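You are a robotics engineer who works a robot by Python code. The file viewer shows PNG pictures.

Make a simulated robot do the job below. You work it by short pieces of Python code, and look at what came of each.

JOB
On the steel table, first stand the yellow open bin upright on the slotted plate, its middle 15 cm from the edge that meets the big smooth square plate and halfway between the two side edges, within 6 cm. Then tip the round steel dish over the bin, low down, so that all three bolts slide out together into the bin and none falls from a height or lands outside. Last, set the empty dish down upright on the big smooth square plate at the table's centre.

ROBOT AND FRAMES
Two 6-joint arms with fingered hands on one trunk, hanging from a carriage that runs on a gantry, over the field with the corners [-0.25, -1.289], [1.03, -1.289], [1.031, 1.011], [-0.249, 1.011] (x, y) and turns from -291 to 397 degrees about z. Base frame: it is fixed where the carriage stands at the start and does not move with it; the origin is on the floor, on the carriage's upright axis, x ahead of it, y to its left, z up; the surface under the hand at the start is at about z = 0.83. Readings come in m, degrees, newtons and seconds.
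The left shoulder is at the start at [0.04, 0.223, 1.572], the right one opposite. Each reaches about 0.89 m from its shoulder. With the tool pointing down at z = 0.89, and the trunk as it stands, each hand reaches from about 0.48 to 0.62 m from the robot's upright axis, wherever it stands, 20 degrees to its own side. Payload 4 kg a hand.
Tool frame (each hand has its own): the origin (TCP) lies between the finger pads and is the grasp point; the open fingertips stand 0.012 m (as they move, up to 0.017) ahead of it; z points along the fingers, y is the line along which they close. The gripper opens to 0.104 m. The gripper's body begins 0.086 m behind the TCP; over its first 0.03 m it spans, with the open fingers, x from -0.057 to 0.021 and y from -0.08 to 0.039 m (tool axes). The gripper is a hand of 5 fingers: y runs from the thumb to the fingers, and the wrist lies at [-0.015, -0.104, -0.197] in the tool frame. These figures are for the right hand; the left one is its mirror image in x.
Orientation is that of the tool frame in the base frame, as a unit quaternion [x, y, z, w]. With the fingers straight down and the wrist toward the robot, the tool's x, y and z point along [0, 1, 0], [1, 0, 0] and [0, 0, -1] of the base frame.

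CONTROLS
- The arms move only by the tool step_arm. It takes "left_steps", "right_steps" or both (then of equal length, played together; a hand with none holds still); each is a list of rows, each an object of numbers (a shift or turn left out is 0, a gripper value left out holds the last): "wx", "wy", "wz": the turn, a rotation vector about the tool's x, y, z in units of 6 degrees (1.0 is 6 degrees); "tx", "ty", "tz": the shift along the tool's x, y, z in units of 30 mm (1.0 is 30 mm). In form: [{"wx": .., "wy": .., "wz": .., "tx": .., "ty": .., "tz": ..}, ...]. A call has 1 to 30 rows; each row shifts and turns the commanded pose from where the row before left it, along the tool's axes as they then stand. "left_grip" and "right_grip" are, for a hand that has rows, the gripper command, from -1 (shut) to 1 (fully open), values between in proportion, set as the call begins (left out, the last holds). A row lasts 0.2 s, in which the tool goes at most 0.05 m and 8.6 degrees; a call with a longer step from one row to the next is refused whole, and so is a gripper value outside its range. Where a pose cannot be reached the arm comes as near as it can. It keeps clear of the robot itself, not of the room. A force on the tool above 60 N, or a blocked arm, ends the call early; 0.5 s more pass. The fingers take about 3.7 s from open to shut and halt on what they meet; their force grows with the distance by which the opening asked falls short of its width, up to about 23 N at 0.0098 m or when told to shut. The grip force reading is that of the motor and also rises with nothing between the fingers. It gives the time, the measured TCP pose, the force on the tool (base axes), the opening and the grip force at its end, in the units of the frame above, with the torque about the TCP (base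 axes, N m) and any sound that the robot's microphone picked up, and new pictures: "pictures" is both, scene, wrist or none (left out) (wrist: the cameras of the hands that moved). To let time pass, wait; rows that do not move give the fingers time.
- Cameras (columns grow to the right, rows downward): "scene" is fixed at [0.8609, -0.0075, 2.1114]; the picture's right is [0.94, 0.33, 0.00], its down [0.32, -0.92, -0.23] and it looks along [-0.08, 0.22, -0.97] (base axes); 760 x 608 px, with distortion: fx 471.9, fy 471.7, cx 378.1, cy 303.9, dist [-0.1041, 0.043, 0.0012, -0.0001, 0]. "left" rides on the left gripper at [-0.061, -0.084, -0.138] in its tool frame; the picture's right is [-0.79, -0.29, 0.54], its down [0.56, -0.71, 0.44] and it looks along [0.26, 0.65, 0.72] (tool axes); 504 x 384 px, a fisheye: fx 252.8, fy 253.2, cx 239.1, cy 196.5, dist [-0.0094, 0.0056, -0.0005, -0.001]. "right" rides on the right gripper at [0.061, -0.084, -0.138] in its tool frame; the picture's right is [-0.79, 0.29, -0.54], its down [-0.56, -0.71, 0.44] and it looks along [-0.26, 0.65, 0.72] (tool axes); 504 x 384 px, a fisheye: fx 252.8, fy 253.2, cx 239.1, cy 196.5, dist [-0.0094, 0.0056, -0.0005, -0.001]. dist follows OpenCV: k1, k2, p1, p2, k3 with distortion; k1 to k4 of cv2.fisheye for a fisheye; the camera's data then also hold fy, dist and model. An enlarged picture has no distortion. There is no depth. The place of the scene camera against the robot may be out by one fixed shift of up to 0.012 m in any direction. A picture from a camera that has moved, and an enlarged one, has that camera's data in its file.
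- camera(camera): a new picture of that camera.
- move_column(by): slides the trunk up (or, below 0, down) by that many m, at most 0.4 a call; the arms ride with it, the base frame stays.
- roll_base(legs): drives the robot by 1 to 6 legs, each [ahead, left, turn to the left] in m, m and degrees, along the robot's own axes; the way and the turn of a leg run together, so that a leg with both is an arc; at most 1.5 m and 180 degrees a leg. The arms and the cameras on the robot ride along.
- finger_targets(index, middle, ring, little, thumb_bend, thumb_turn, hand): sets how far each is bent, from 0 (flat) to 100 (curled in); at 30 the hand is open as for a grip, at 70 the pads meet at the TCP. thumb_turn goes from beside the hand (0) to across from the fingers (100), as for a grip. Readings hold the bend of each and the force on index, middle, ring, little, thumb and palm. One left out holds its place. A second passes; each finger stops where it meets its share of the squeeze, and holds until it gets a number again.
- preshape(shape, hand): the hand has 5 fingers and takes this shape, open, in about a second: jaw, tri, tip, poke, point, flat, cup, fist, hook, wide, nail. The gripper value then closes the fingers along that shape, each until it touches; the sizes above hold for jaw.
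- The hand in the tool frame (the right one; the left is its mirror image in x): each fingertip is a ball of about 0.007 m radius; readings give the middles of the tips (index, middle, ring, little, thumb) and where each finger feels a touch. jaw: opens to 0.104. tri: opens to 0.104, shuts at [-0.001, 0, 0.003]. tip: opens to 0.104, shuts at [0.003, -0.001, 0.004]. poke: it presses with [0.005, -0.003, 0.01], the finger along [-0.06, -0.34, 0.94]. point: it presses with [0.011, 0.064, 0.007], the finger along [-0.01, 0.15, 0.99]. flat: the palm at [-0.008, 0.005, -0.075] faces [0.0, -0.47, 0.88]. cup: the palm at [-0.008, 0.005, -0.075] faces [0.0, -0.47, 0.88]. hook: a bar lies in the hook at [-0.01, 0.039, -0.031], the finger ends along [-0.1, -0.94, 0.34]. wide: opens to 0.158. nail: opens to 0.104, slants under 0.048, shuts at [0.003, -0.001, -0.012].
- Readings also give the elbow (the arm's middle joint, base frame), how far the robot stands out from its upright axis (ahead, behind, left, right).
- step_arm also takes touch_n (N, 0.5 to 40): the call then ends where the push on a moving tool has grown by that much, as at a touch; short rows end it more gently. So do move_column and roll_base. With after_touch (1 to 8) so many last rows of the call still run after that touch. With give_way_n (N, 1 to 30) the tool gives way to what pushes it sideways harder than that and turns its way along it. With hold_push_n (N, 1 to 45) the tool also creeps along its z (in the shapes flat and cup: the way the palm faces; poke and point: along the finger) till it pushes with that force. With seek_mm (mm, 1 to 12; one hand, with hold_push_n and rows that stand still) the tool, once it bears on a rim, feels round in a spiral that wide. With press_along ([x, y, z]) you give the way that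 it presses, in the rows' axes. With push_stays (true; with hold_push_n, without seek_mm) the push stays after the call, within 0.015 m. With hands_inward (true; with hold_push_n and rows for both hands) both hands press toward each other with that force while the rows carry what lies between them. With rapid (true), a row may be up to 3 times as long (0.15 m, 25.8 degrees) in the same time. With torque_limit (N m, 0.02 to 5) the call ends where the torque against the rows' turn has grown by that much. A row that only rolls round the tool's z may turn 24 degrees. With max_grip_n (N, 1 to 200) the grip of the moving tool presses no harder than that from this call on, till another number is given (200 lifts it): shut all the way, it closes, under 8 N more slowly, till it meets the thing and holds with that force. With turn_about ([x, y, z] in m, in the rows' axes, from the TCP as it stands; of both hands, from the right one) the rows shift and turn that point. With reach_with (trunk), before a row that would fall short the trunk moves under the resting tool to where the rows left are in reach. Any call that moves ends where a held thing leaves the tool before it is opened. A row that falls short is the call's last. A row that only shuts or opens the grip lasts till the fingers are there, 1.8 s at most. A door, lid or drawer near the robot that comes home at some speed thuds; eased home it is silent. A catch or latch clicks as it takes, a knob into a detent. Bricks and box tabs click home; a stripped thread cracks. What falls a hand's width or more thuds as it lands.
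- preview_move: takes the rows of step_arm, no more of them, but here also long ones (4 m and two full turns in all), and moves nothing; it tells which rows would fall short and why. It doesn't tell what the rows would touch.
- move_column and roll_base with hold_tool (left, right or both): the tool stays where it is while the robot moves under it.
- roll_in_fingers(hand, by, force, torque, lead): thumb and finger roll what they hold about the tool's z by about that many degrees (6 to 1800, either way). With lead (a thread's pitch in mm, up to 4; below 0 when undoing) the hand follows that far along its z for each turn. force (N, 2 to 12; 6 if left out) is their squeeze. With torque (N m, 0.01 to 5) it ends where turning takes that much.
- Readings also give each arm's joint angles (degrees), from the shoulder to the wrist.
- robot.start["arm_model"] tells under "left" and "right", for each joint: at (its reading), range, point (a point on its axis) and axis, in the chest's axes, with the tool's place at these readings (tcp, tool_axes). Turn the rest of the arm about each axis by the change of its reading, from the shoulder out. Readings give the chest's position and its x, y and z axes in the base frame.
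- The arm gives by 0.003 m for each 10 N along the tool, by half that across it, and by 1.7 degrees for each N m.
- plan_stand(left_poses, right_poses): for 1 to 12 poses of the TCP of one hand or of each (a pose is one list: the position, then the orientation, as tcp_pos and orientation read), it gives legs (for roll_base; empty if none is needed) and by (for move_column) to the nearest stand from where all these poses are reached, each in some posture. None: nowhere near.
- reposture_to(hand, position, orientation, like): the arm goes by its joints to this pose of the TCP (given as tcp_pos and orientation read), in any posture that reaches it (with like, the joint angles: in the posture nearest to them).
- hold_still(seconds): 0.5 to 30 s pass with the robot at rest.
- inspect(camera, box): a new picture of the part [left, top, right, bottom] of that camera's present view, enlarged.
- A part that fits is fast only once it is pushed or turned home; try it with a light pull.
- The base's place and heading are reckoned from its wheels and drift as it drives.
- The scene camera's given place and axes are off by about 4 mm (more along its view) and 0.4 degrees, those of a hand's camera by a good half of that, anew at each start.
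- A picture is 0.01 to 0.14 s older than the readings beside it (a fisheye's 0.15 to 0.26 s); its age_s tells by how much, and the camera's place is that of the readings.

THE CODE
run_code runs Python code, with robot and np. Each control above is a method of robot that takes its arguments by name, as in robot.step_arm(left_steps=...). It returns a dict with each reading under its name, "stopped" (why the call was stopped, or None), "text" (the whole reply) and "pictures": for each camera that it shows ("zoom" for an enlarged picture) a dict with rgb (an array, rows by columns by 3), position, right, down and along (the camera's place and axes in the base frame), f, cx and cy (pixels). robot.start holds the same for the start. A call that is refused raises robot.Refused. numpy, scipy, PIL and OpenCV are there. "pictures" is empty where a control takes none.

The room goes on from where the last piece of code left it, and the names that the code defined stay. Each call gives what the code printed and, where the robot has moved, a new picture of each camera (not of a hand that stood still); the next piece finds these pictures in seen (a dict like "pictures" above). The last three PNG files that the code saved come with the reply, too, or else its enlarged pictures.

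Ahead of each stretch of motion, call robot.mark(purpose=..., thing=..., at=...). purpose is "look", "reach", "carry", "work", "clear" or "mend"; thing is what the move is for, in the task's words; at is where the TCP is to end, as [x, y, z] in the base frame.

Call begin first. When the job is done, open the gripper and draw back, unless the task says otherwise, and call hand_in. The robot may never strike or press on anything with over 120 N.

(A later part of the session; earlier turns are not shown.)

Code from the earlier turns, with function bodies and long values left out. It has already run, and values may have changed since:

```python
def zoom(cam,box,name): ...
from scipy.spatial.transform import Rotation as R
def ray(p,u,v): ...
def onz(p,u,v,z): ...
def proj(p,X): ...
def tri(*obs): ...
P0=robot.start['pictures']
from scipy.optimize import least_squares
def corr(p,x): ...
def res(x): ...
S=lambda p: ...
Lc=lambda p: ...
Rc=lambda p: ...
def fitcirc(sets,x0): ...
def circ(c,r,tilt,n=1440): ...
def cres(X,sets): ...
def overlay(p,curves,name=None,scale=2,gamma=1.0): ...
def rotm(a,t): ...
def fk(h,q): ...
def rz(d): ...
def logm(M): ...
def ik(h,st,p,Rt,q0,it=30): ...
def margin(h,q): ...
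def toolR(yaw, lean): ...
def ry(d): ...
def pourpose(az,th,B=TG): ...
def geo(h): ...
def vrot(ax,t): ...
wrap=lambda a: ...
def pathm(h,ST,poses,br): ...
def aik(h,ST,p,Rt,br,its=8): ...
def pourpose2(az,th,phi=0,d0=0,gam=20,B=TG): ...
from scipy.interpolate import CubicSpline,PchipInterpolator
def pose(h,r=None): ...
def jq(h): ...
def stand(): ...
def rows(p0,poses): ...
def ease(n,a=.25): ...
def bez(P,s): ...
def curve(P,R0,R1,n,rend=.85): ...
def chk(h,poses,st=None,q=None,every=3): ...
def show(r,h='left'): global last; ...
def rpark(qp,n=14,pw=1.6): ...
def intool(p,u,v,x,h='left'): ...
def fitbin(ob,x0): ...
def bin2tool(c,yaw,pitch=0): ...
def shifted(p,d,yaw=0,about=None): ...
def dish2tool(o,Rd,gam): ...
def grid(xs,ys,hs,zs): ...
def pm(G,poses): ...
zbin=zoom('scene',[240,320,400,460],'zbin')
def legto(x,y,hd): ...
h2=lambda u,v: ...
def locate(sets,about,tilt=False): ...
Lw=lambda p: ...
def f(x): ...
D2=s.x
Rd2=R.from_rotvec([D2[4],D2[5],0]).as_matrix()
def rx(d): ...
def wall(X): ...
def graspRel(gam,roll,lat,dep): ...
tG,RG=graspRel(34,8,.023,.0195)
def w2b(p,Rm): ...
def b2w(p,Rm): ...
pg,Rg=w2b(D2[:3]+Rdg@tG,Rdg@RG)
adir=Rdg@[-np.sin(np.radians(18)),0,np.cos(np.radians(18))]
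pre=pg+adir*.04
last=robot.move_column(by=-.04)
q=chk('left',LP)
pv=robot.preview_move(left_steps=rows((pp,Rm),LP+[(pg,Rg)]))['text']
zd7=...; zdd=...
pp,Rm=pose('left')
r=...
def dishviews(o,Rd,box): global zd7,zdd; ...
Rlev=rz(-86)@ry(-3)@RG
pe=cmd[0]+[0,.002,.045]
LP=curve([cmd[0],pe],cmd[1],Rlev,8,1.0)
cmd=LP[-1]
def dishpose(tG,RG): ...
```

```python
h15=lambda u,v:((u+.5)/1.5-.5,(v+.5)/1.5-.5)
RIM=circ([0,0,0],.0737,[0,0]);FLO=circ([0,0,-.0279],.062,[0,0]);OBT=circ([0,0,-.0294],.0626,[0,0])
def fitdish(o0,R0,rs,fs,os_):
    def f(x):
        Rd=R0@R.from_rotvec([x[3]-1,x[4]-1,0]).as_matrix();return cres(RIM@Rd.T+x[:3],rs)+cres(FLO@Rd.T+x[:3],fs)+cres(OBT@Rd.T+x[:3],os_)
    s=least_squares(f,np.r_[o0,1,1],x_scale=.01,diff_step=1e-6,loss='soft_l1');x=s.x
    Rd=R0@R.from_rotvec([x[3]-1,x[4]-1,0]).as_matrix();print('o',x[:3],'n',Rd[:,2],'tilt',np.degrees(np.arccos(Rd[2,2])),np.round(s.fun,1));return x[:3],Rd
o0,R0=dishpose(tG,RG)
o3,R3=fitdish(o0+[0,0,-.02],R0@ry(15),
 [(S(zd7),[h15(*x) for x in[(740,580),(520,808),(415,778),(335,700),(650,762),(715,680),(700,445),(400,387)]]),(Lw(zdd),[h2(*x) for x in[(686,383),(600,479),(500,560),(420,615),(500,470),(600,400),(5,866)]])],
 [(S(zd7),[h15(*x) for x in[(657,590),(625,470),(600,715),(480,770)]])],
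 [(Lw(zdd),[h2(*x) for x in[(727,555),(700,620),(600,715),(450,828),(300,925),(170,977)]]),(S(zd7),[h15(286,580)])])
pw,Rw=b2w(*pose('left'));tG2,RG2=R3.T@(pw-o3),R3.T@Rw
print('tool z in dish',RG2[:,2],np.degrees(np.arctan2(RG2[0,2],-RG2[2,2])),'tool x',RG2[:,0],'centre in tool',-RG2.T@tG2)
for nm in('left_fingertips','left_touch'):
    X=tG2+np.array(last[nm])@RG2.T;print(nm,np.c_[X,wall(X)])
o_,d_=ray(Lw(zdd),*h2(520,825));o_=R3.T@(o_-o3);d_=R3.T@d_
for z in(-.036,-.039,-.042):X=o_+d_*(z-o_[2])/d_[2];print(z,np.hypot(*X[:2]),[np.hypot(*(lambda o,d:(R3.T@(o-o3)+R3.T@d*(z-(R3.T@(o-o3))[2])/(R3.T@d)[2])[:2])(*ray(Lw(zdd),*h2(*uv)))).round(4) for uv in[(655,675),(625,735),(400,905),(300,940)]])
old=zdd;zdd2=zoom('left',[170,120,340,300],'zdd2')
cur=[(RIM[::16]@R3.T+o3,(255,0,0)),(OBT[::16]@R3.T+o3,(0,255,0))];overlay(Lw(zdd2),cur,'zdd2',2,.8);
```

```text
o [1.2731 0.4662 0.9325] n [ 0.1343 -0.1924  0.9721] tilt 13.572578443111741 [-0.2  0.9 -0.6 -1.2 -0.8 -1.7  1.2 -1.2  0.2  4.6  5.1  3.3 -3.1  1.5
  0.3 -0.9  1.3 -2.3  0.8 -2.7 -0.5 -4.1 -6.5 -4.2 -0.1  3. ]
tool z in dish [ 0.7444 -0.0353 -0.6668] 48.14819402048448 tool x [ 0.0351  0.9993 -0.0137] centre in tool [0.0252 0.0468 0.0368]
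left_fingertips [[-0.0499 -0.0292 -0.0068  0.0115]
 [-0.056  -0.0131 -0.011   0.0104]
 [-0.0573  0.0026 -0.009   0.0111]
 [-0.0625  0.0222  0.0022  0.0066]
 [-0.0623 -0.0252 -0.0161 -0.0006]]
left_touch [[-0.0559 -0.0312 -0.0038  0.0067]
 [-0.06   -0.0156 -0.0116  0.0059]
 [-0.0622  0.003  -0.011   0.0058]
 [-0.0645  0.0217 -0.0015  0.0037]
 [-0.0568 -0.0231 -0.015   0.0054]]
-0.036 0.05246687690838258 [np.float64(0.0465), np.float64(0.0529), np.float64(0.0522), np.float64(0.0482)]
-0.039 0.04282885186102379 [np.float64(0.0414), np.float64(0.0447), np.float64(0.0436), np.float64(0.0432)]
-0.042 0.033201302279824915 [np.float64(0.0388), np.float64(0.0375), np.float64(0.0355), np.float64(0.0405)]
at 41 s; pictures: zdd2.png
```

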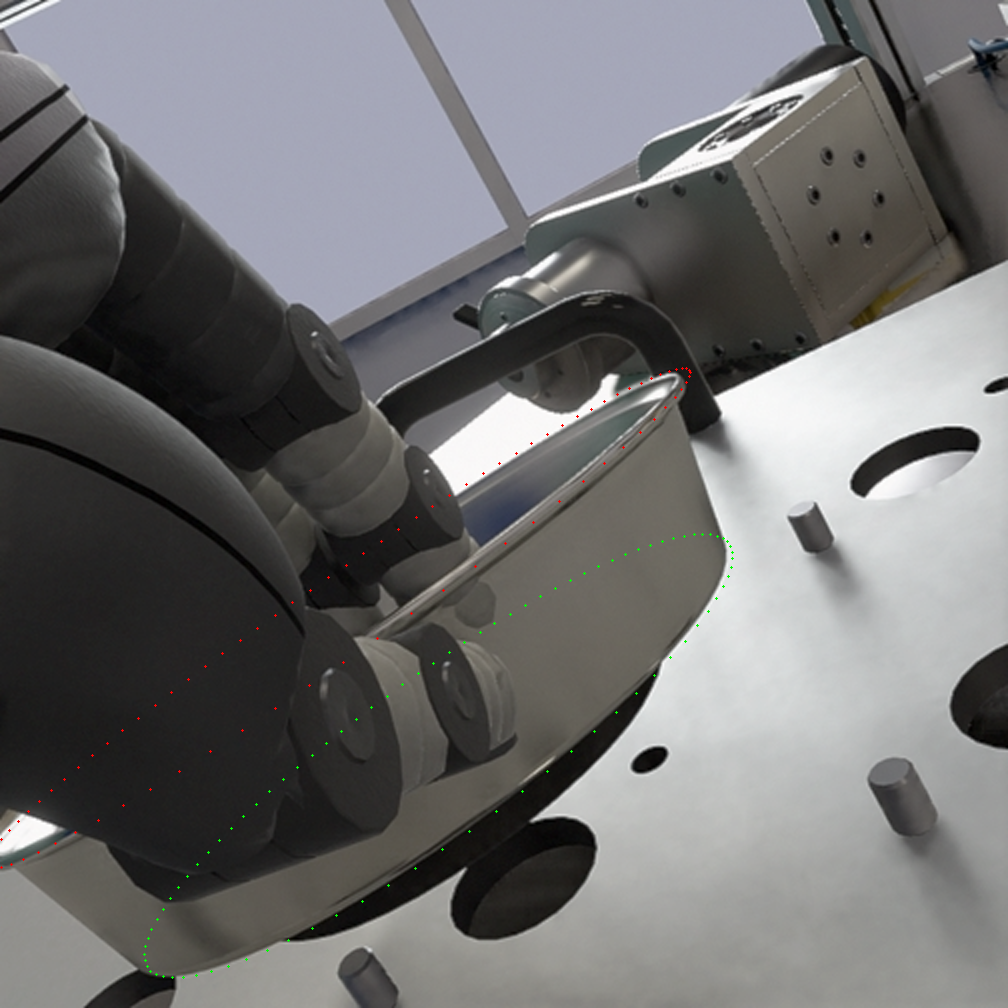

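```python
BTop=np.array([onz(S(zbin),u,v,.9565) for u,v in[(106,293),(232,67),(583,247),(462,485)]]);BC=np.r_[BTop.mean(0)[:2],.835]
e=(BTop[2]+BTop[3]-BTop[0]-BTop[1]);BY=np.degrees(np.arctan2(e[1],e[0]));print(BTop,BC,BY)
HS=[(-.006,.008,.004,.008),(.01,.003,.003,.008),(.026,.002,0,.008),(.045,.007,-.012,.008),(0,-.008,.002,.008),(0,-.015,-.012,.011),(0,-.025,-.042,.015),(0,-.04,-.08,.025),
(-.008,.015,-.012,.009),(.01,.018,-.012,.009),(.027,.016,-.016,.009),(.046,.017,-.028,.009),
(-.011,.024,-.038,.011),(.01,.034,-.036,.011),(.029,.03,-.042,.011),(.047,.024,-.052,.011),(-.012,.025,-.06,.011),(.01,.03,-.06,.011),(.03,.028,-.062,.011)]
HS+=[(x,.026,-.082,.013) for x in(-.012,.01,.03,.048)]+[(x,.012-.062*s,-.095-.04*s,.022) for x in(-.003,.018,.038) for s in(0,.33,.66,1)]+[(.015,-.07,-.152,.04),(.015,-.104,-.197,.065),(-.061,-.084,-.138,.025)]
HS=np.array(HS)
DP=np.vstack([circ([0,0,0],.074,[0,0],61),circ([0,0,-.015],.068,[0,0],41),circ([0,0,-.0295],.063,[0,0],61),circ([0,0,-.04],.043,[0,0],41),circ([0,0,-.04],.025,[0,0],21),[[0,0,-.04]]])
def bindist(X):
    Y=(X-BC)@rz(BY);d=[Y[:,2]-.004]
    for c,hs in[((0,.071,.061),(.115,.002,.061)),((0,-.071,.061),(.115,.002,.061)),((-.109,0,.061),(.006,.073,.061)),((.112,0,.035),(.004,.073,.035))]:
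        q=np.abs(Y-c)-hs;d.append(np.linalg.norm(np.maximum(q,0),axis=1)+np.minimum(q.max(1),0))
    return np.min(d,0)
HP=np.array([-.0625,-.0255,-.012]);HA=np.array([-.40,.917,0])
def rel(h):   # tool in the dish frame after the dish has pivoted by h (plus = more sag)
    M=rotm(HA,np.radians(-h));return HP+M@(tG2-HP),M@RG2
hlaw=lambda th:np.interp(th,[0,30,60,77,95,112,125],[1,0,-5,-14,-23,-30,-33])
AZ=BY-90
def pp3(th,u,w,phi,d=0,h=None,l=.005):
    Rp=rz(AZ+d)@ry(th);lip=BC+rz(AZ)@[u,l,w];o=lip-Rp@[.074,0,0];Rd=Rp@rz(-phi);t,Rt=rel(hlaw(th) if h is None else h);return o+Rd@t,Rd@Rt
def clear(p,Rt,hs):
    ch_=(bindist(p+HS[:,:3]@Rt.T)-HS[:,3]).min();cd=[]
    for h in hs:
        t,Rr=rel(h);Rd=Rt@Rr.T;cd.append(bindist((DP-t)@Rd.T+p).min())
    return ch_,min(cd)
for phi in(-10,5):
  print('phi',phi)
  for th in(5,20,35,50,65,77,90,100,112,122):
    best=None
    for w in np.arange(.035,.22,.005):
        c=[(min(clear(*pp3(th,u,w,phi),hlaw(th)+np.array([-1,0,1])*np.interp(th,[30,80],[4,10]))),u) for u in np.arange(-.05,.056,.005)]
        if max(c)[0]>.014 and (th>60 or w+.148*np.sin(np.radians(th))-.04*np.cos(np.radians(th))>.135):best=(round(w,3),round(max(c)[1],3),round(max(c)[0],3));break
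    print('  ',th,best)
```

```text
[[ 0.5609 -0.034   0.9565]
 [ 0.5806  0.1097  0.9565]
 [ 0.8079  0.0779  0.9565]
 [ 0.7875 -0.0673  0.9565]] [0.6843 0.0216 0.835 ] -8.17006676756966
phi -10
   5 (np.float64(0.17), np.float64(0.055), np.float64(0.016))
   20 (np.float64(0.14), np.float64(0.055), np.float64(0.016))
   35 (np.float64(0.115), np.float64(0.05), np.float64(0.014))
   50 (np.float64(0.085), np.float64(0.045), np.float64(0.014))
   65 (np.float64(0.045), np.float64(0.035), np.float64(0.015))
   77 (np.float64(0.035), np.float64(0.025), np.float64(0.021))
   90 (np.float64(0.035), np.float64(0.015), np.float64(0.025))
   100 (np.float64(0.035), np.float64(-0.0), np.float64(0.017))
   112 (np.float64(0.055), np.float64(-0.01), np.float64(0.017))
   122 (np.float64(0.07), np.float64(-0.005), np.float64(0.017))
phi 5
   5 (np.float64(0.17), np.float64(0.055), np.float64(0.017))
   20 (np.float64(0.14), np.float64(0.055), np.float64(0.016))
   35 (np.float64(0.115), np.float64(0.045), np.float64(0.015))
   50 (np.float64(0.09), np.float64(0.04), np.float64(0.016))
   65 (np.float64(0.04), np.float64(0.035), np.float64(0.015))
   77 (np.float64(0.035), np.float64(0.025), np.float64(0.022))
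   90 (np.float64(0.035), np.float64(0.015), np.float64(0.025))
   100 (np.float64(0.035), np.float64(-0.0), np.float64(0.018))
   112 (np.float64(0.055), np.float64(-0.01), np.float64(0.017))
   122 (np.float64(0.065), np.float64(-0.0), np.float64(0.014))
at 41 s; pictures: none, as the robot has not moved
```

```python
TH=[5,20,35,50,65,77,90,100,112,122];UL=[.045,.045,.045,.04,.032,.024,.012,.002,-.007,-.005];WL=[.195,.162,.131,.10,.07,.055,.05,.052,.06,.075]
fu,fw=PchipInterpolator(TH,UL),PchipInterpolator(TH,WL)
def pour(th,phi,h=None,**k):return pp3(th,float(fu(th)),float(fw(th)),phi,(-86-AZ+phi)*max(0,1-(th-5)/55),h,**k)
hz=stand()[3]
for phi in(-15,-8,0,10):
  for hd in(-25,-33,-40):
    G=grid(np.arange(-.05,.4,.015),np.arange(-.35,.1,.015),[hd],[hz])
    Q,m=pm(G,[pour(th,phi) for th in(5,20,35,50,65,77,90,100,112,120)]);i=m.argmax()
    print(phi,round(m[i]),G[i],Q[0,i].round(),Q[3,i].round(),Q[-1,i].round())
print(pour(5,-8)[0],pose('left')[0])
```

```text
-15 12 [  0.145   -0.17   -25.       1.5305] [  14.   46.   31.  126. -101. -120.] [-19.  53. 105.  75. -55. -64.] [ 17. -10.  46. -70. -92. -34.]
-15 17 [  0.13    -0.155  -33.       1.5305] [   3.   51.   32.  139.  -98. -123.] [-37.  70. 107.  86. -32. -59.] [ 15.  -5.  49. -62. -96. -34.]
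-15 15 [  0.085   -0.08   -40.       1.5305] [  -2.   52.   39.  146.  -89. -121.] [-31.  64. 105.  77. -36. -49.] [ 28.  -3.  30. -56. -97. -25.]
-8 14 [  0.16    -0.185  -25.       1.5305] [   6.   49.   38.  132.  -99. -119.] [-17.  56. 102.  82. -61. -67.] [ 18.  -9.  45. -65. -97. -39.]
-8 16 [  0.115   -0.14   -33.       1.5305] [   3.   51.   36.  139.  -95. -120.] [-21.  61. 100.  86. -53. -64.] [ 25.  -5.  35. -57. -98. -33.]
-8 13 [  0.085   -0.11   -40.       1.5305] [  -0.   53.   31.  145.  -95. -123.] [-30.  69.  98.  96. -41. -63.] [ 30.   0.  28. -50. -99. -30.]
0 11 [  0.175   -0.215  -25.       1.5305] [   3.   51.   36.  135. -102. -122.] [-15.  58.  96.  89. -69. -73.] [  18.   -7.   46.  -60. -101.  -44.]
0 10 [  0.13    -0.17   -33.       1.5305] [  -2.   53.   35.  143.  -98. -123.] [-20.  63.  94.  95. -61. -71.] [  25.   -2.   35.  -52. -102.  -39.]
0 9 [  0.1     -0.14   -40.       1.5305] [  -6.   54.   31.  150.  -97. -125.] [-28.  72.  92. 107. -50. -73.] [  29.    3.   29.  -45. -102.  -35.]
10 5 [  0.175   -0.23   -25.       1.5305] [   2.   51.   34.  136. -104. -122.] [ -3.  52.  85.  86. -88. -78.] [  26.   -4.   33.  -53. -105.  -45.]
10 4 [  0.13    -0.2    -33.       1.5305] [   4.   53.   22.  138. -106. -126.] [ -8.  58.  81.  94. -80. -79.] [  34.    2.   19.  -44. -102.  -40.]
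10 4 [  0.115   -0.17   -40.       1.5305] [ -12.   55.   31.  154.  -99. -127.] [-21.  68.  83. 108. -67. -80.] [  33.    6.   21.  -39. -104.  -39.]
[0.6606 0.1083 1.0313] [1.2547 0.5305 0.9378]
at 41 s; pictures: none, as the robot has not moved
```

```python
PHI=-10;ps,Rs_=pour(5,PHI)
pe=np.r_[cmd[0][0]+.008,cmd[0][1],ps[2]+.003]
LP=curve([cmd[0],pe],cmd[1],Rs_,10,1.0);chk('left',LP)
show(robot.step_arm(left_steps=rows(cmd,LP),pictures='both'));cmd=LP[-1]
dishviews(*dishpose(tG2,RG2),[540,215,660,335])
```

```text
0 [1.255 0.529 0.94 ] [  8.  22.  60. 105. -64. -97.] 0.0 45
3 [1.257 0.529 0.973] [  5.  25.  69. 108. -62. -94.] 0.0 48
6 [1.26  0.529 1.011] [  1.  27.  77. 111. -60. -93.] 0.0 50
9 [1.262 0.529 1.034] [ -0.  29.  82. 113. -58. -93.] 0.0 51
stopped: None
clock: 43.7
left_tcp_pos: [1.2629, 0.5304, 1.0349]
left_orientation: [0.928, 0.02, 0.008, 0.372]
left_force: [-0.3, -0.1, -4.4]
left_ft_torque: [0.29, 0.11, -0.01]
left_opening: 0.0001
left_gripper_force: 22.7
left_shape: jaw
left_bend: [69.0, 71.0, 71.0, 70.0, 69.0, 100.0]
left_finger forces: [19.2, 5.4, 3.6, 1.2, 30.0, 0.0]
left_fingertips: [[-0.0063, 0.0079, 0.0045], [0.0105, 0.0034, 0.0041], [0.0257, 0.0028, 0.0006], [0.0451, 0.0085, -0.0119], [-0.001, -0.0074, 0.0019]]
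left_touch: [[-0.0075, 0.0068, -0.0007], [0.0081, -0.0005, 0.0012], [0.0255, -0.0024, -0.0015], [0.0448, 0.0039, -0.0095], [0.0001, -0.0041, 0.0053]]
left_joint angles: [-0.1, 29.3, 0.0, 81.9, 113.0, -57.9, -92.7]
left_elbow: [1.0012, 0.8654, 1.2321]
left joints allow a turn about the tool's z of: [110.0, -220.0]
trunk travel left (down, up): [-0.704, 0.096]
robot x, y, heading: [0.7295, 0.574, -33.3]
stands out: [0.57, 0.094, 0.488, 0.357]
chest position: [0.7285, 0.5759, 1.5305]
chest axes: [[0.8375, -0.5465, -0.0003], [0.5465, 0.8375, -0.0001], [0.0003, -0.0001, 1.0]]
at 44 s; pictures: scene, left, zdd.png, zd7.png
```

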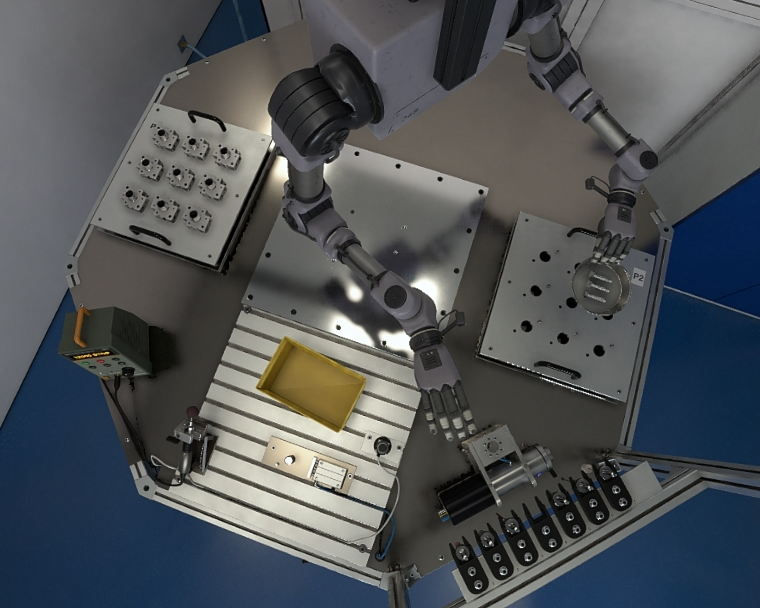

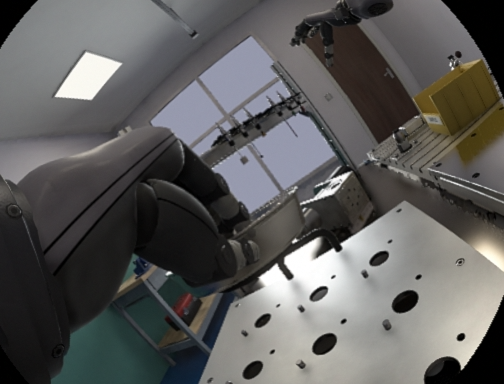

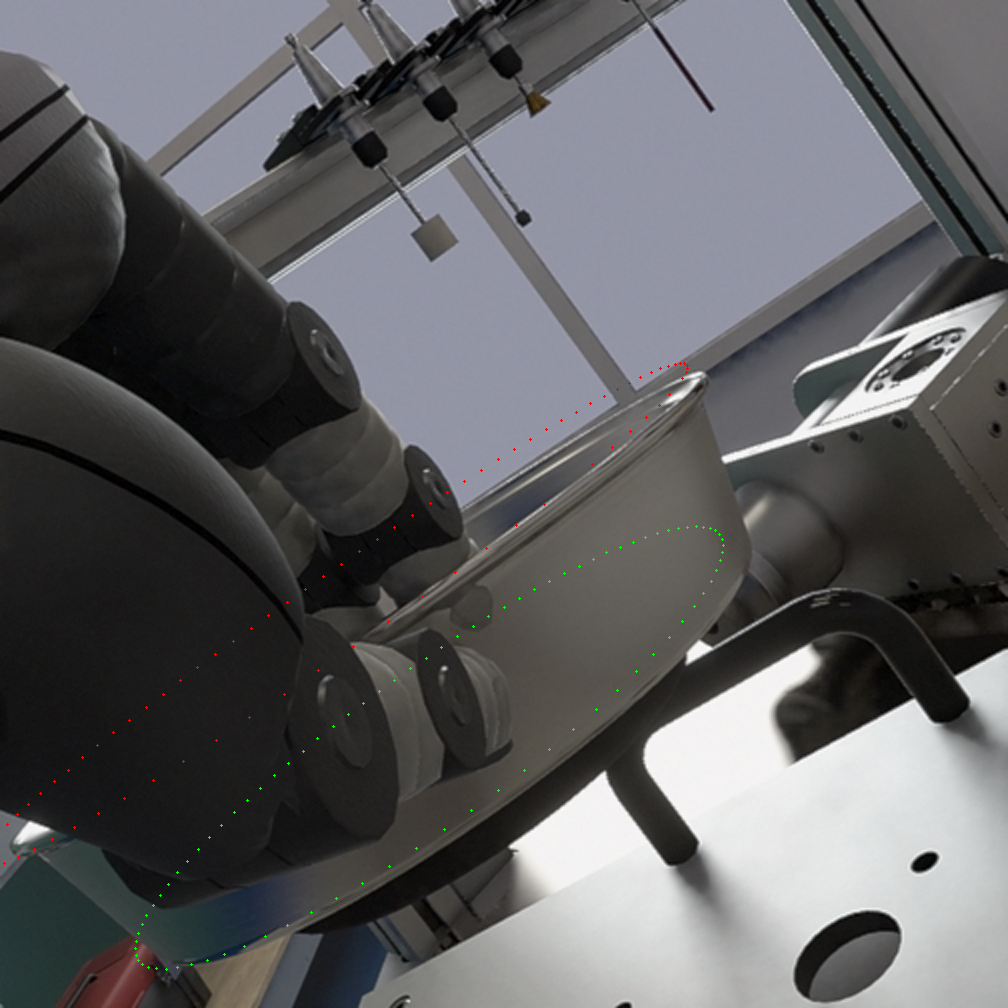

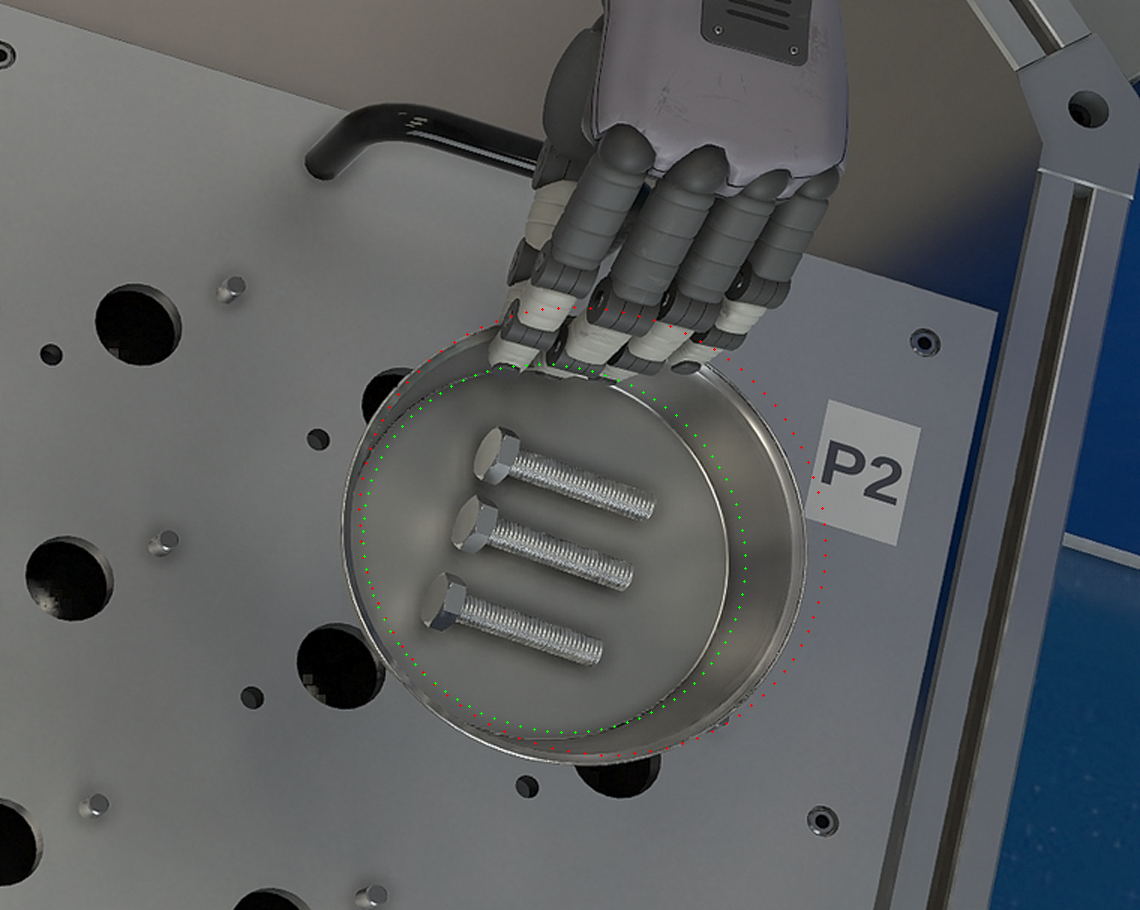

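```python
st=stand();pp,Rm=pose('left');d=ps[:2]+[.005,.003]-pp[:2]
lg=legto(st[0]+d[0],st[1]+d[1],st[2]);print(lg)
robot.mark(purpose='carry',thing='round steel dish',at=ps.tolist())
show(robot.roll_base(legs=[lg]))
dishviews(*dishpose(tG2,RG2),[235,295,385,440])
```

```text
[-0.2688607514206053, -0.6761750471901689, 0.0]
stopped: None
clock: 48.2
left_tcp_pos: [0.6694, 0.1229, 1.0341]
left_orientation: [0.928, 0.026, 0.01, 0.372]
left_force: [-0.2, -0.5, -3.5]
left_ft_torque: [0.28, 0.11, -0.03]
left_opening: 0.0001
left_gripper_force: 23.4
left_shape: jaw
left_bend: [69.0, 71.0, 71.0, 70.0, 69.0, 100.0]
left_finger forces: [19.1, 5.5, 4.3, 0.9, 30.5, 0.0]
left_fingertips: [[-0.0063, 0.0079, 0.0045], [0.0105, 0.0034, 0.0041], [0.0257, 0.0028, 0.0006], [0.0449, 0.0077, -0.0132], [0.0001, -0.0067, 0.0024]]
left_touch: [[-0.0082, 0.0052, -0.0002], [0.0078, -0.0015, 0.0025], [0.0276, -0.001, -0.0011], [0.0456, 0.0052, -0.0097], [0.002, -0.0036, 0.0058]]
left_joint angles: [0.0, 29.3, 0.0, 81.8, 113.0, -57.9, -92.7]
left_elbow: [0.4027, 0.4567, 1.231]
trunk travel left (down, up): [-0.704, 0.096]
robot x, y, heading: [0.1331, 0.1608, -32.4]
stands out: [0.57, 0.094, 0.488, 0.357]
chest position: [0.1348, 0.1609, 1.531]
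chest axes: [[0.8457, -0.5337, -0.0003], [0.5337, 0.8457, -0.0001], [0.0003, 0.0, 1.0]]
at 48 s; pictures: scene, right, left, zdd.png, zd7.png
```

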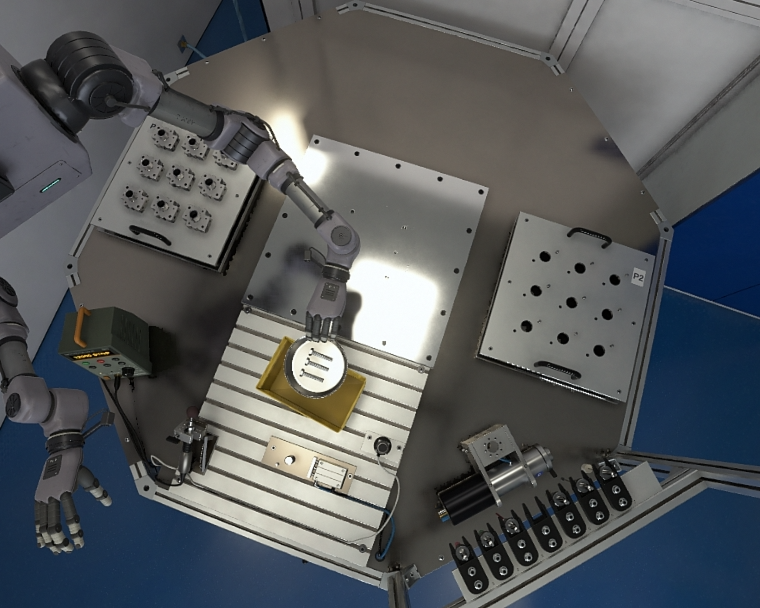

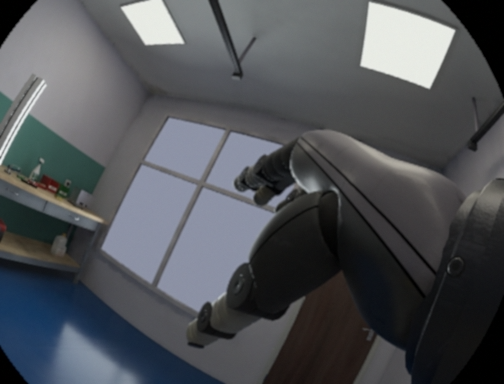

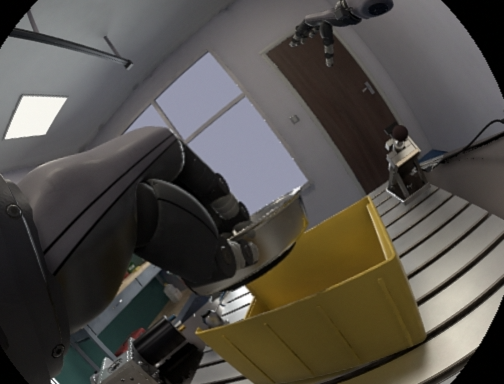

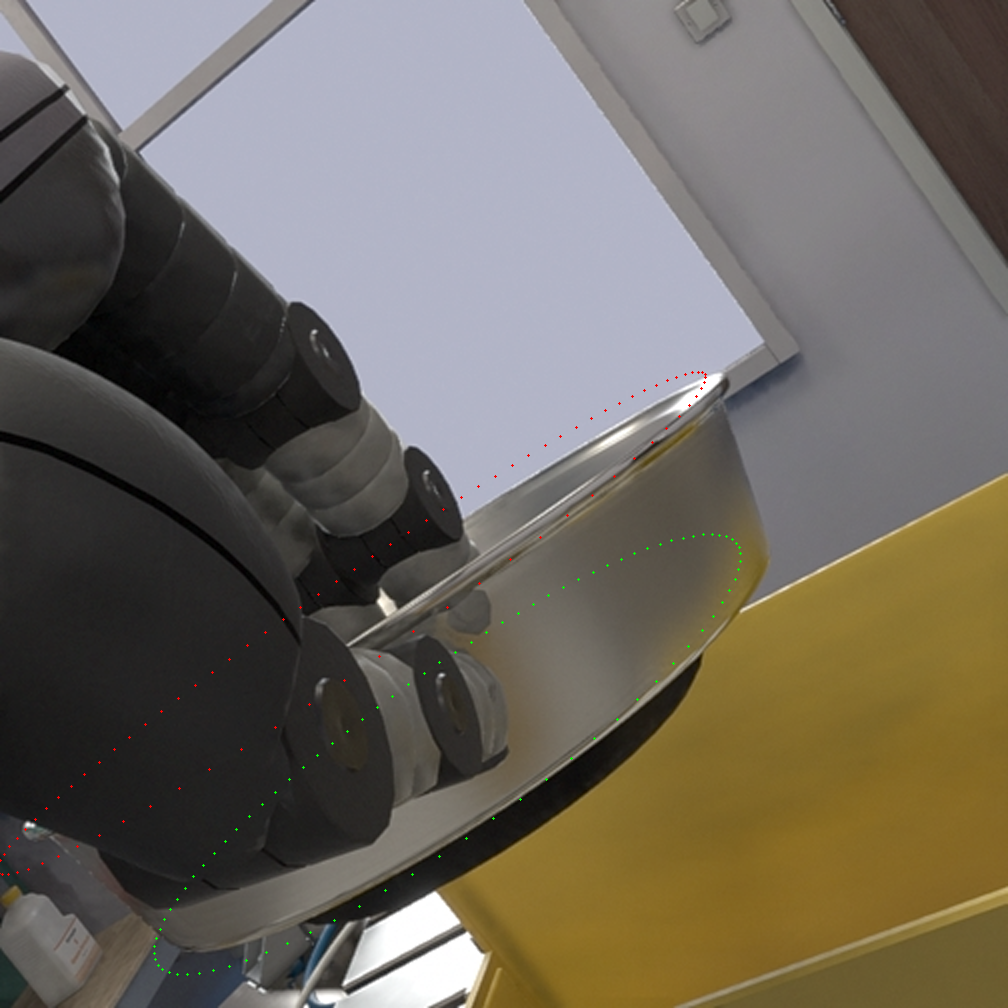

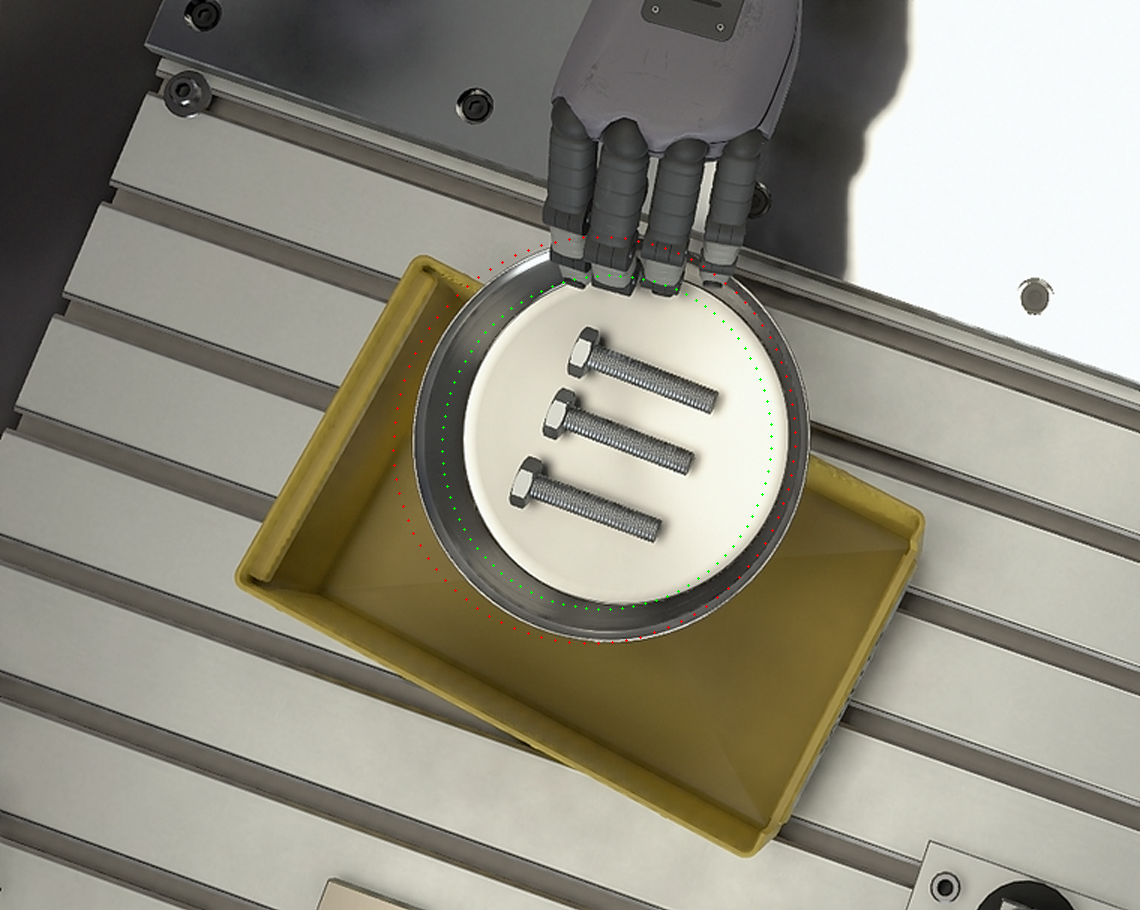

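```python
st=stand();pp,Rm=pose('left')
G=grid(np.arange(.06,.2,.005),np.arange(-.22,-.05,.005),[st[2]],[st[3]])
Q,m=pm(G,[(pp-[.001,.005,0],Rm)]+[pour(th,PHI) for th in(5,20,35,50,65,77,90,100,112,120)])
for y in(-.16,-.14,-.12,-.10):
    mm=np.where(abs(G[:,1]-y)<1e-3,m,-99);i=mm.argmax();print(round(mm[i],1),G[i],Q[0,i].round(),Q[4,i].round(),Q[-2,i].round(),Q[-1,i].round())
```

```text
16.5 [  0.135  -0.16  -32.255   1.531] [   2.   52.   33.  140.  -98. -122.] [-30.  67. 104.  90. -42. -64.] [ 13.  -3.  60. -52. -97. -44.] [ 18.  -5.  46. -60. -99. -36.]
17.3 [  0.12   -0.14  -32.255   1.531] [   4.   51.   34.  138.  -96. -120.] [-23.  60. 102.  83. -51. -62.] [ 17.  -4.  53. -52. -96. -42.] [ 23.  -6.  38. -59. -98. -33.]
15.9 [  0.12   -0.12  -32.255   1.531] [  -0.   51.   42.  141.  -90. -118.] [-20.  56. 103.  78. -55. -59.] [ 20.  -6.  50. -53. -96. -40.] [ 26.  -7.  32. -60. -98. -30.]
13.9 [  0.13   -0.1   -32.255   1.531] [  -6.   52.   51.  144.  -84. -117.] [-19.  53. 106.  73. -57. -56.] [ 20.  -8.  49. -54. -97. -39.] [ 28.  -9.  30. -60. -99. -28.]
at 48 s; pictures: none, as the robot has not moved
```

```python
lg=legto(.125,-.134,st[2]);print(lg)
robot.mark(purpose='carry',thing='round steel dish',at=pp.tolist())
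show(robot.roll_base(legs=[lg],hold_tool='left'))
dishviews(*dishpose(tG2,RG2),[235,295,385,440])
za=zoom('left',[290,110,480,370],'za');overlay(za,[],'za',2);
```

```text
[0.14909697648416592, -0.254621565471741, 0.0]
stopped: None
clock: 54.4
left_tcp_pos: [0.6739, 0.1187, 1.0343]
left_orientation: [0.928, 0.023, 0.01, 0.372]
left_force: [0.2, 0.1, -4.9]
left_ft_torque: [0.24, 0.1, 0.01]
left_opening: 0.0001
left_gripper_force: 23.1
left_shape: jaw
left_bend: [69.0, 71.0, 71.0, 69.0, 69.0, 100.0]
left_finger forces: [17.8, 5.2, 5.2, 0.2, 29.2, 0.0]
left_fingertips: [[-0.0062, 0.0065, 0.0046], [0.0105, 0.0034, 0.0041], [0.0257, 0.0028, 0.0006], [0.0452, 0.0097, -0.011], [0.0001, -0.0067, 0.0024]]
left_touch: [[-0.0079, 0.0056, -0.0001], [0.0081, -0.0006, 0.0008], [0.0278, -0.0013, -0.0017], -, [0.0022, -0.0038, 0.005]]
left_joint angles: [2.4, 51.3, 0.0, 36.3, 139.6, -94.4, -119.9]
left_elbow: [0.4562, 0.2392, 1.3195]
trunk travel left (down, up): [-0.704, 0.096]
robot x, y, heading: [0.1254, -0.1307, -32.6]
stands out: [0.57, 0.094, 0.75, 0.357]
chest position: [0.1243, -0.1319, 1.5306]
chest axes: [[0.8415, -0.5402, 0.0], [0.5402, 0.8415, -0.0002], [0.0001, 0.0002, 1.0]]
at 54 s; pictures: scene, right, left, zdd.png, zd7.png, za.png
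```

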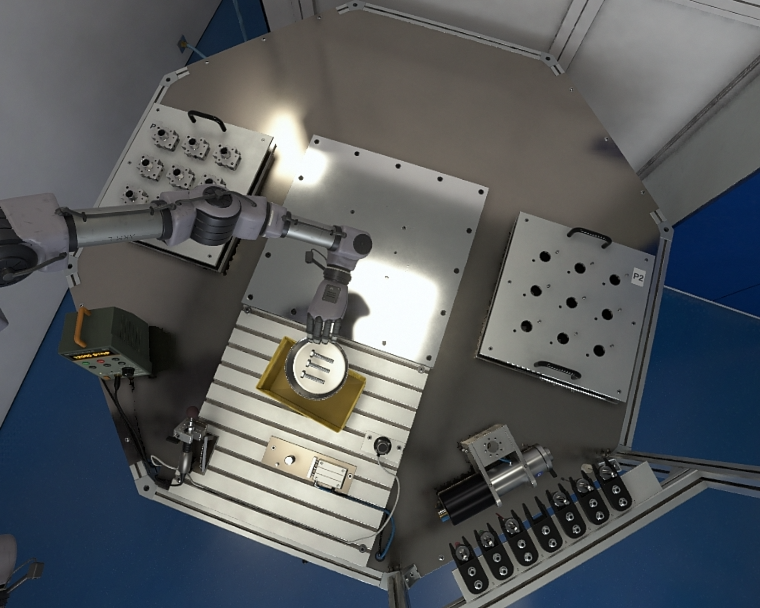

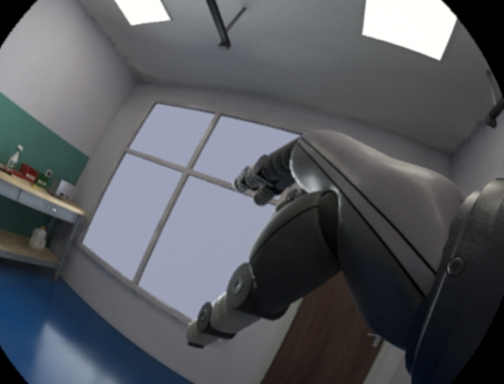

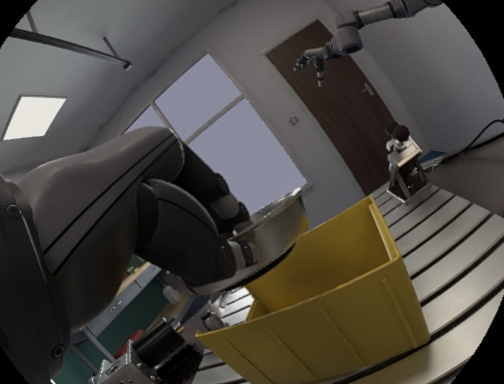

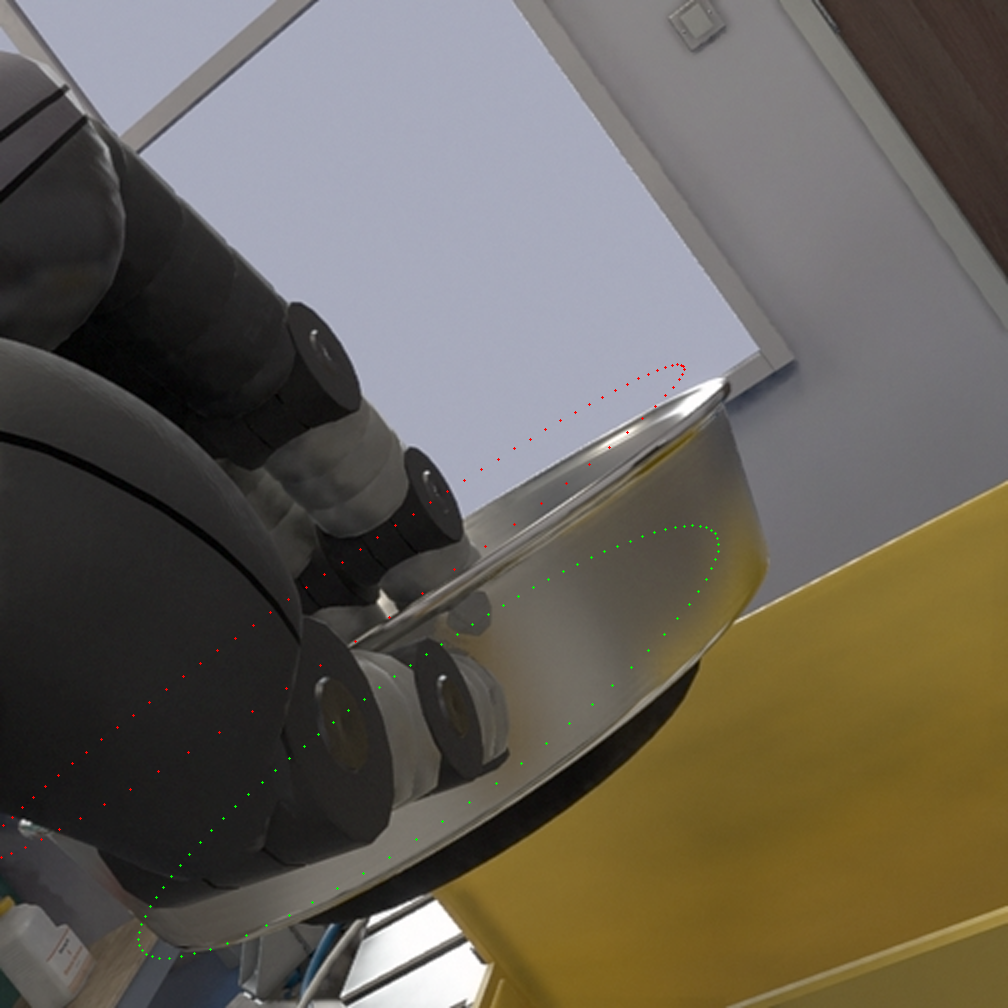

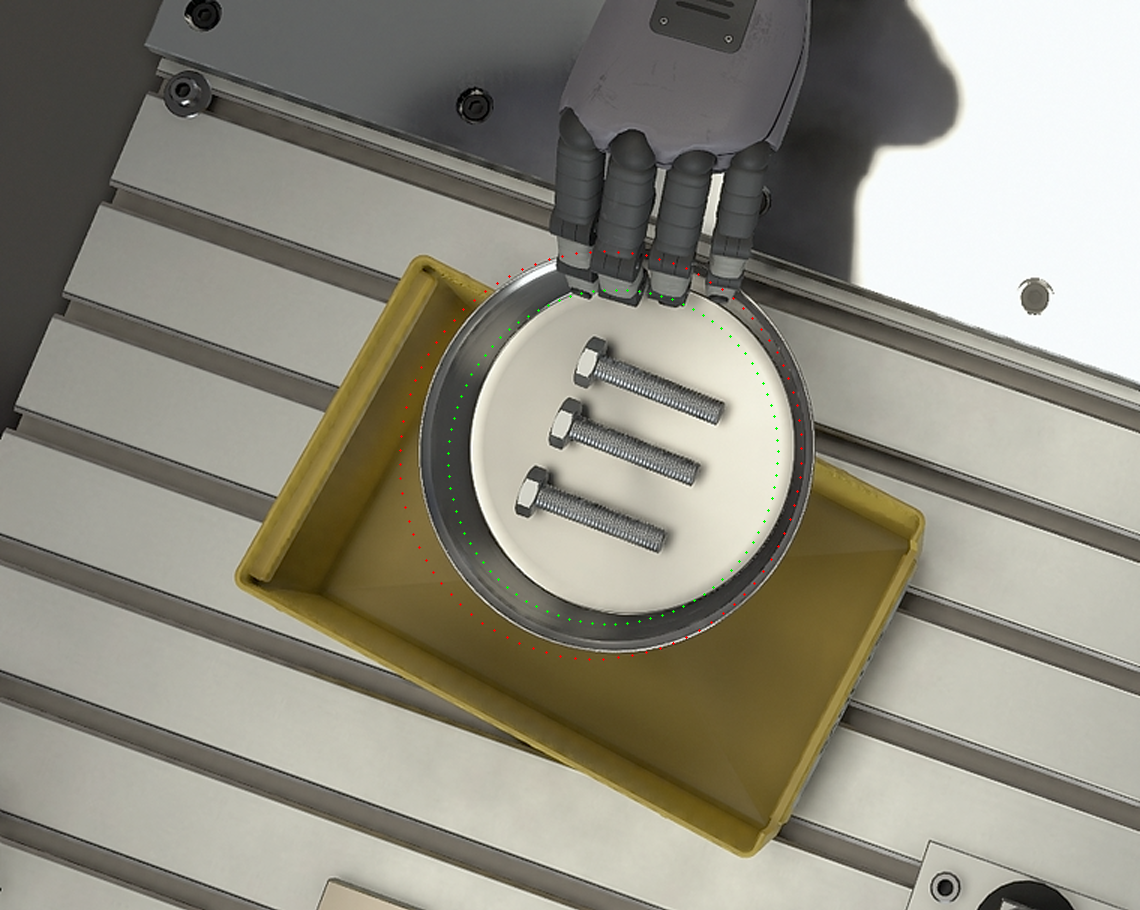

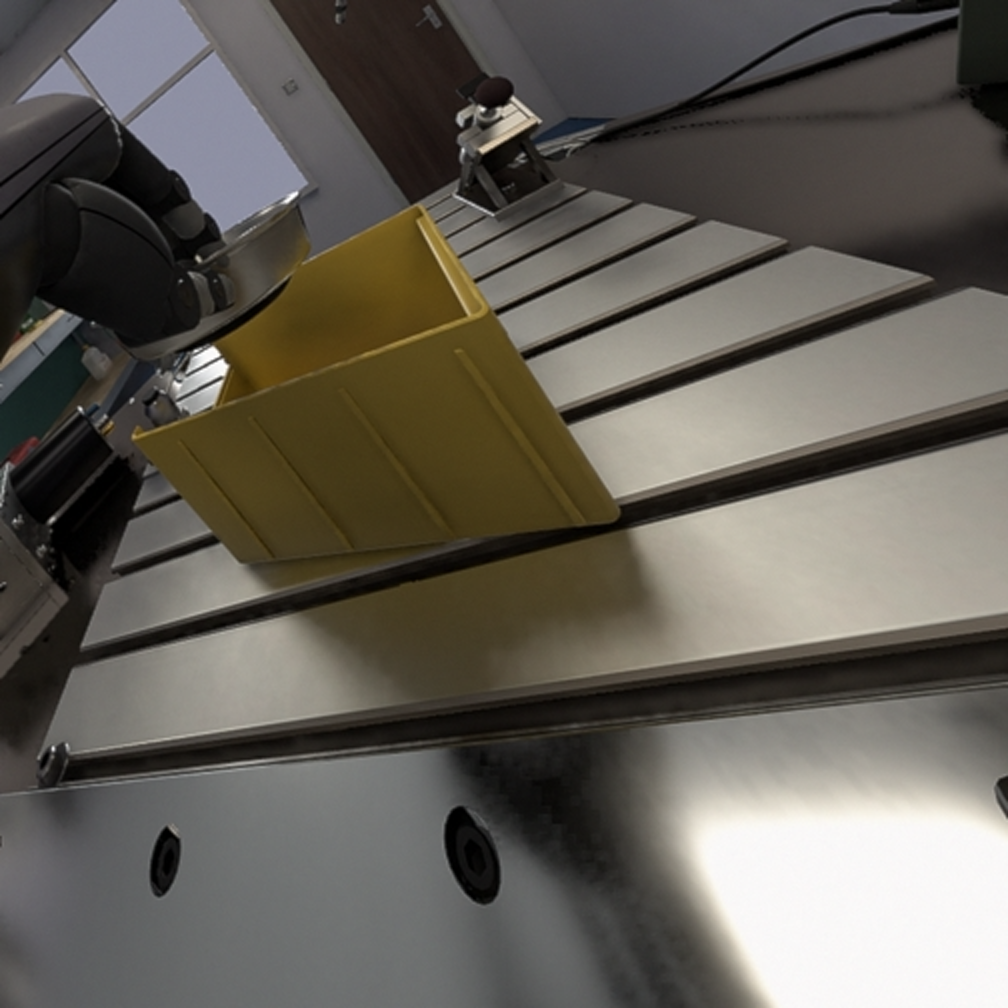

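```python
def camM(p):return np.array([p['right'],p['down'],p['along']]).T
p_,R_=pose('left',robot.start);MT=R_.T@(P0['left']['position']-p_);MR=R_.T@camM(P0['left'])
def toolfromcam(p):
    Rt=R.from_matrix(camM(p)@MR.T).as_matrix();return np.array(p['position'])-Rt@MT,Rt
print(toolfromcam(za)[0],pose('left')[0],np.degrees(logm(toolfromcam(za)[1].T@pose('left')[1])))
pp,Rm=pose('left')
W=np.array([[.6849,.1893,.85],[.8164,.1893,.85],[.4418,-.1375,.9782],BTop[0],BTop[1],BTop[2],[.9549,.1074,.835],[.955,.096,.835],onz(S(zd7),*h15(111,182),.835),onz(S(zd7),*h15(102,203),.835)])
U=np.array([h2(*x) for x in[(472,855),(166,860),(494,92),(419,203),(491,312),(132,437),(72,668),(80,648),(970,287),(934,279)]])
LX=locate([(za,W,U)],pp);LA=pp.copy();print((proj(Lw(za),W)-U).round(1).ravel())
o0,R0=dishpose(tG2,RG2)
o3,R3=fitdish(o0,R0,
 [(S(zd7),[h15(*x) for x in[(418,447),(816,447),(625,653),(490,289),(480,593),(760,592),(770,322)]]),(Lw(zdd),[h2(*x) for x in[(730,384),(640,472),(520,553),(400,622),(520,483),(620,423),(20,828)]])],
 [(S(zd7),[h15(*x) for x in[(470,447),(794,452),(632,614),(520,333),(520,569),(750,562)]])],
 [(Lw(zdd),[h2(*x) for x in[(768,568),(735,620),(600,745),(450,845),(300,922),(190,949)]])])
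pw,Rw=b2w(pp,Rm);tG3,RG3=R3.T@(pw-o3),R3.T@Rw
print('gamma',np.degrees(np.arctan2(RG3[0,2],-RG3[2,2])),'tool x',RG3[:,0],'centre in tool',-RG3.T@tG3,tG3)
X=tG3+np.array(last['left_fingertips'])@RG3.T;print(np.c_[X,wall(X)])
cur=[(RIM[::16]@R3.T+o3,(255,0,0)),(FLO[::16]@R3.T+o3,(0,255,0))];overlay(S(zd7),cur,'zd7',1.5,.8);
```

```text
[0.6738 0.1208 1.0353] [0.6739 0.1187 1.0343] [-0.0926  0.087  -0.0566]
true = believed + [-0.0026  0.0149  0.0037 -5.9561] rms 13.513722955540624
[  1.3 -36.3   7.7   0.7 -23.8  10.3 -13.6   5.1 -13.7  -8.   -1.7   5.6
  -4.3  16.   -4.6  14.8  14.9  11.7  10.9  10.6]
o [0.6949 0.0596 1.0365] n [-0.0579 -0.1012  0.9932] tilt 6.69431604268393 [ 0.   1.   3.5  1.6 -1.4  4.8 -3.5 18.4 -0.3 -3.8 -8.7  0.2  3.5  3.5
 -0.5 -0.2  0.6 -2.  -0.6  1.6 17.6  7.5  3.7  1.8  0.9 -0. ]
gamma 49.65010200662538 tool x [ 0.0359  0.9981 -0.0509] centre in tool [0.0275 0.0515 0.0512] [-0.0733 -0.0252 -0.0047]
[[-0.0658 -0.0315 -0.0024 -0.0013]
 [-0.0676 -0.0149 -0.0053  0.0012]
 [-0.0701  0.0005 -0.0043  0.0008]
 [-0.0738  0.0208  0.0075 -0.0013]
 [-0.0758 -0.0253 -0.0114 -0.0109]]
at 54 s; pictures: zd7.png
```

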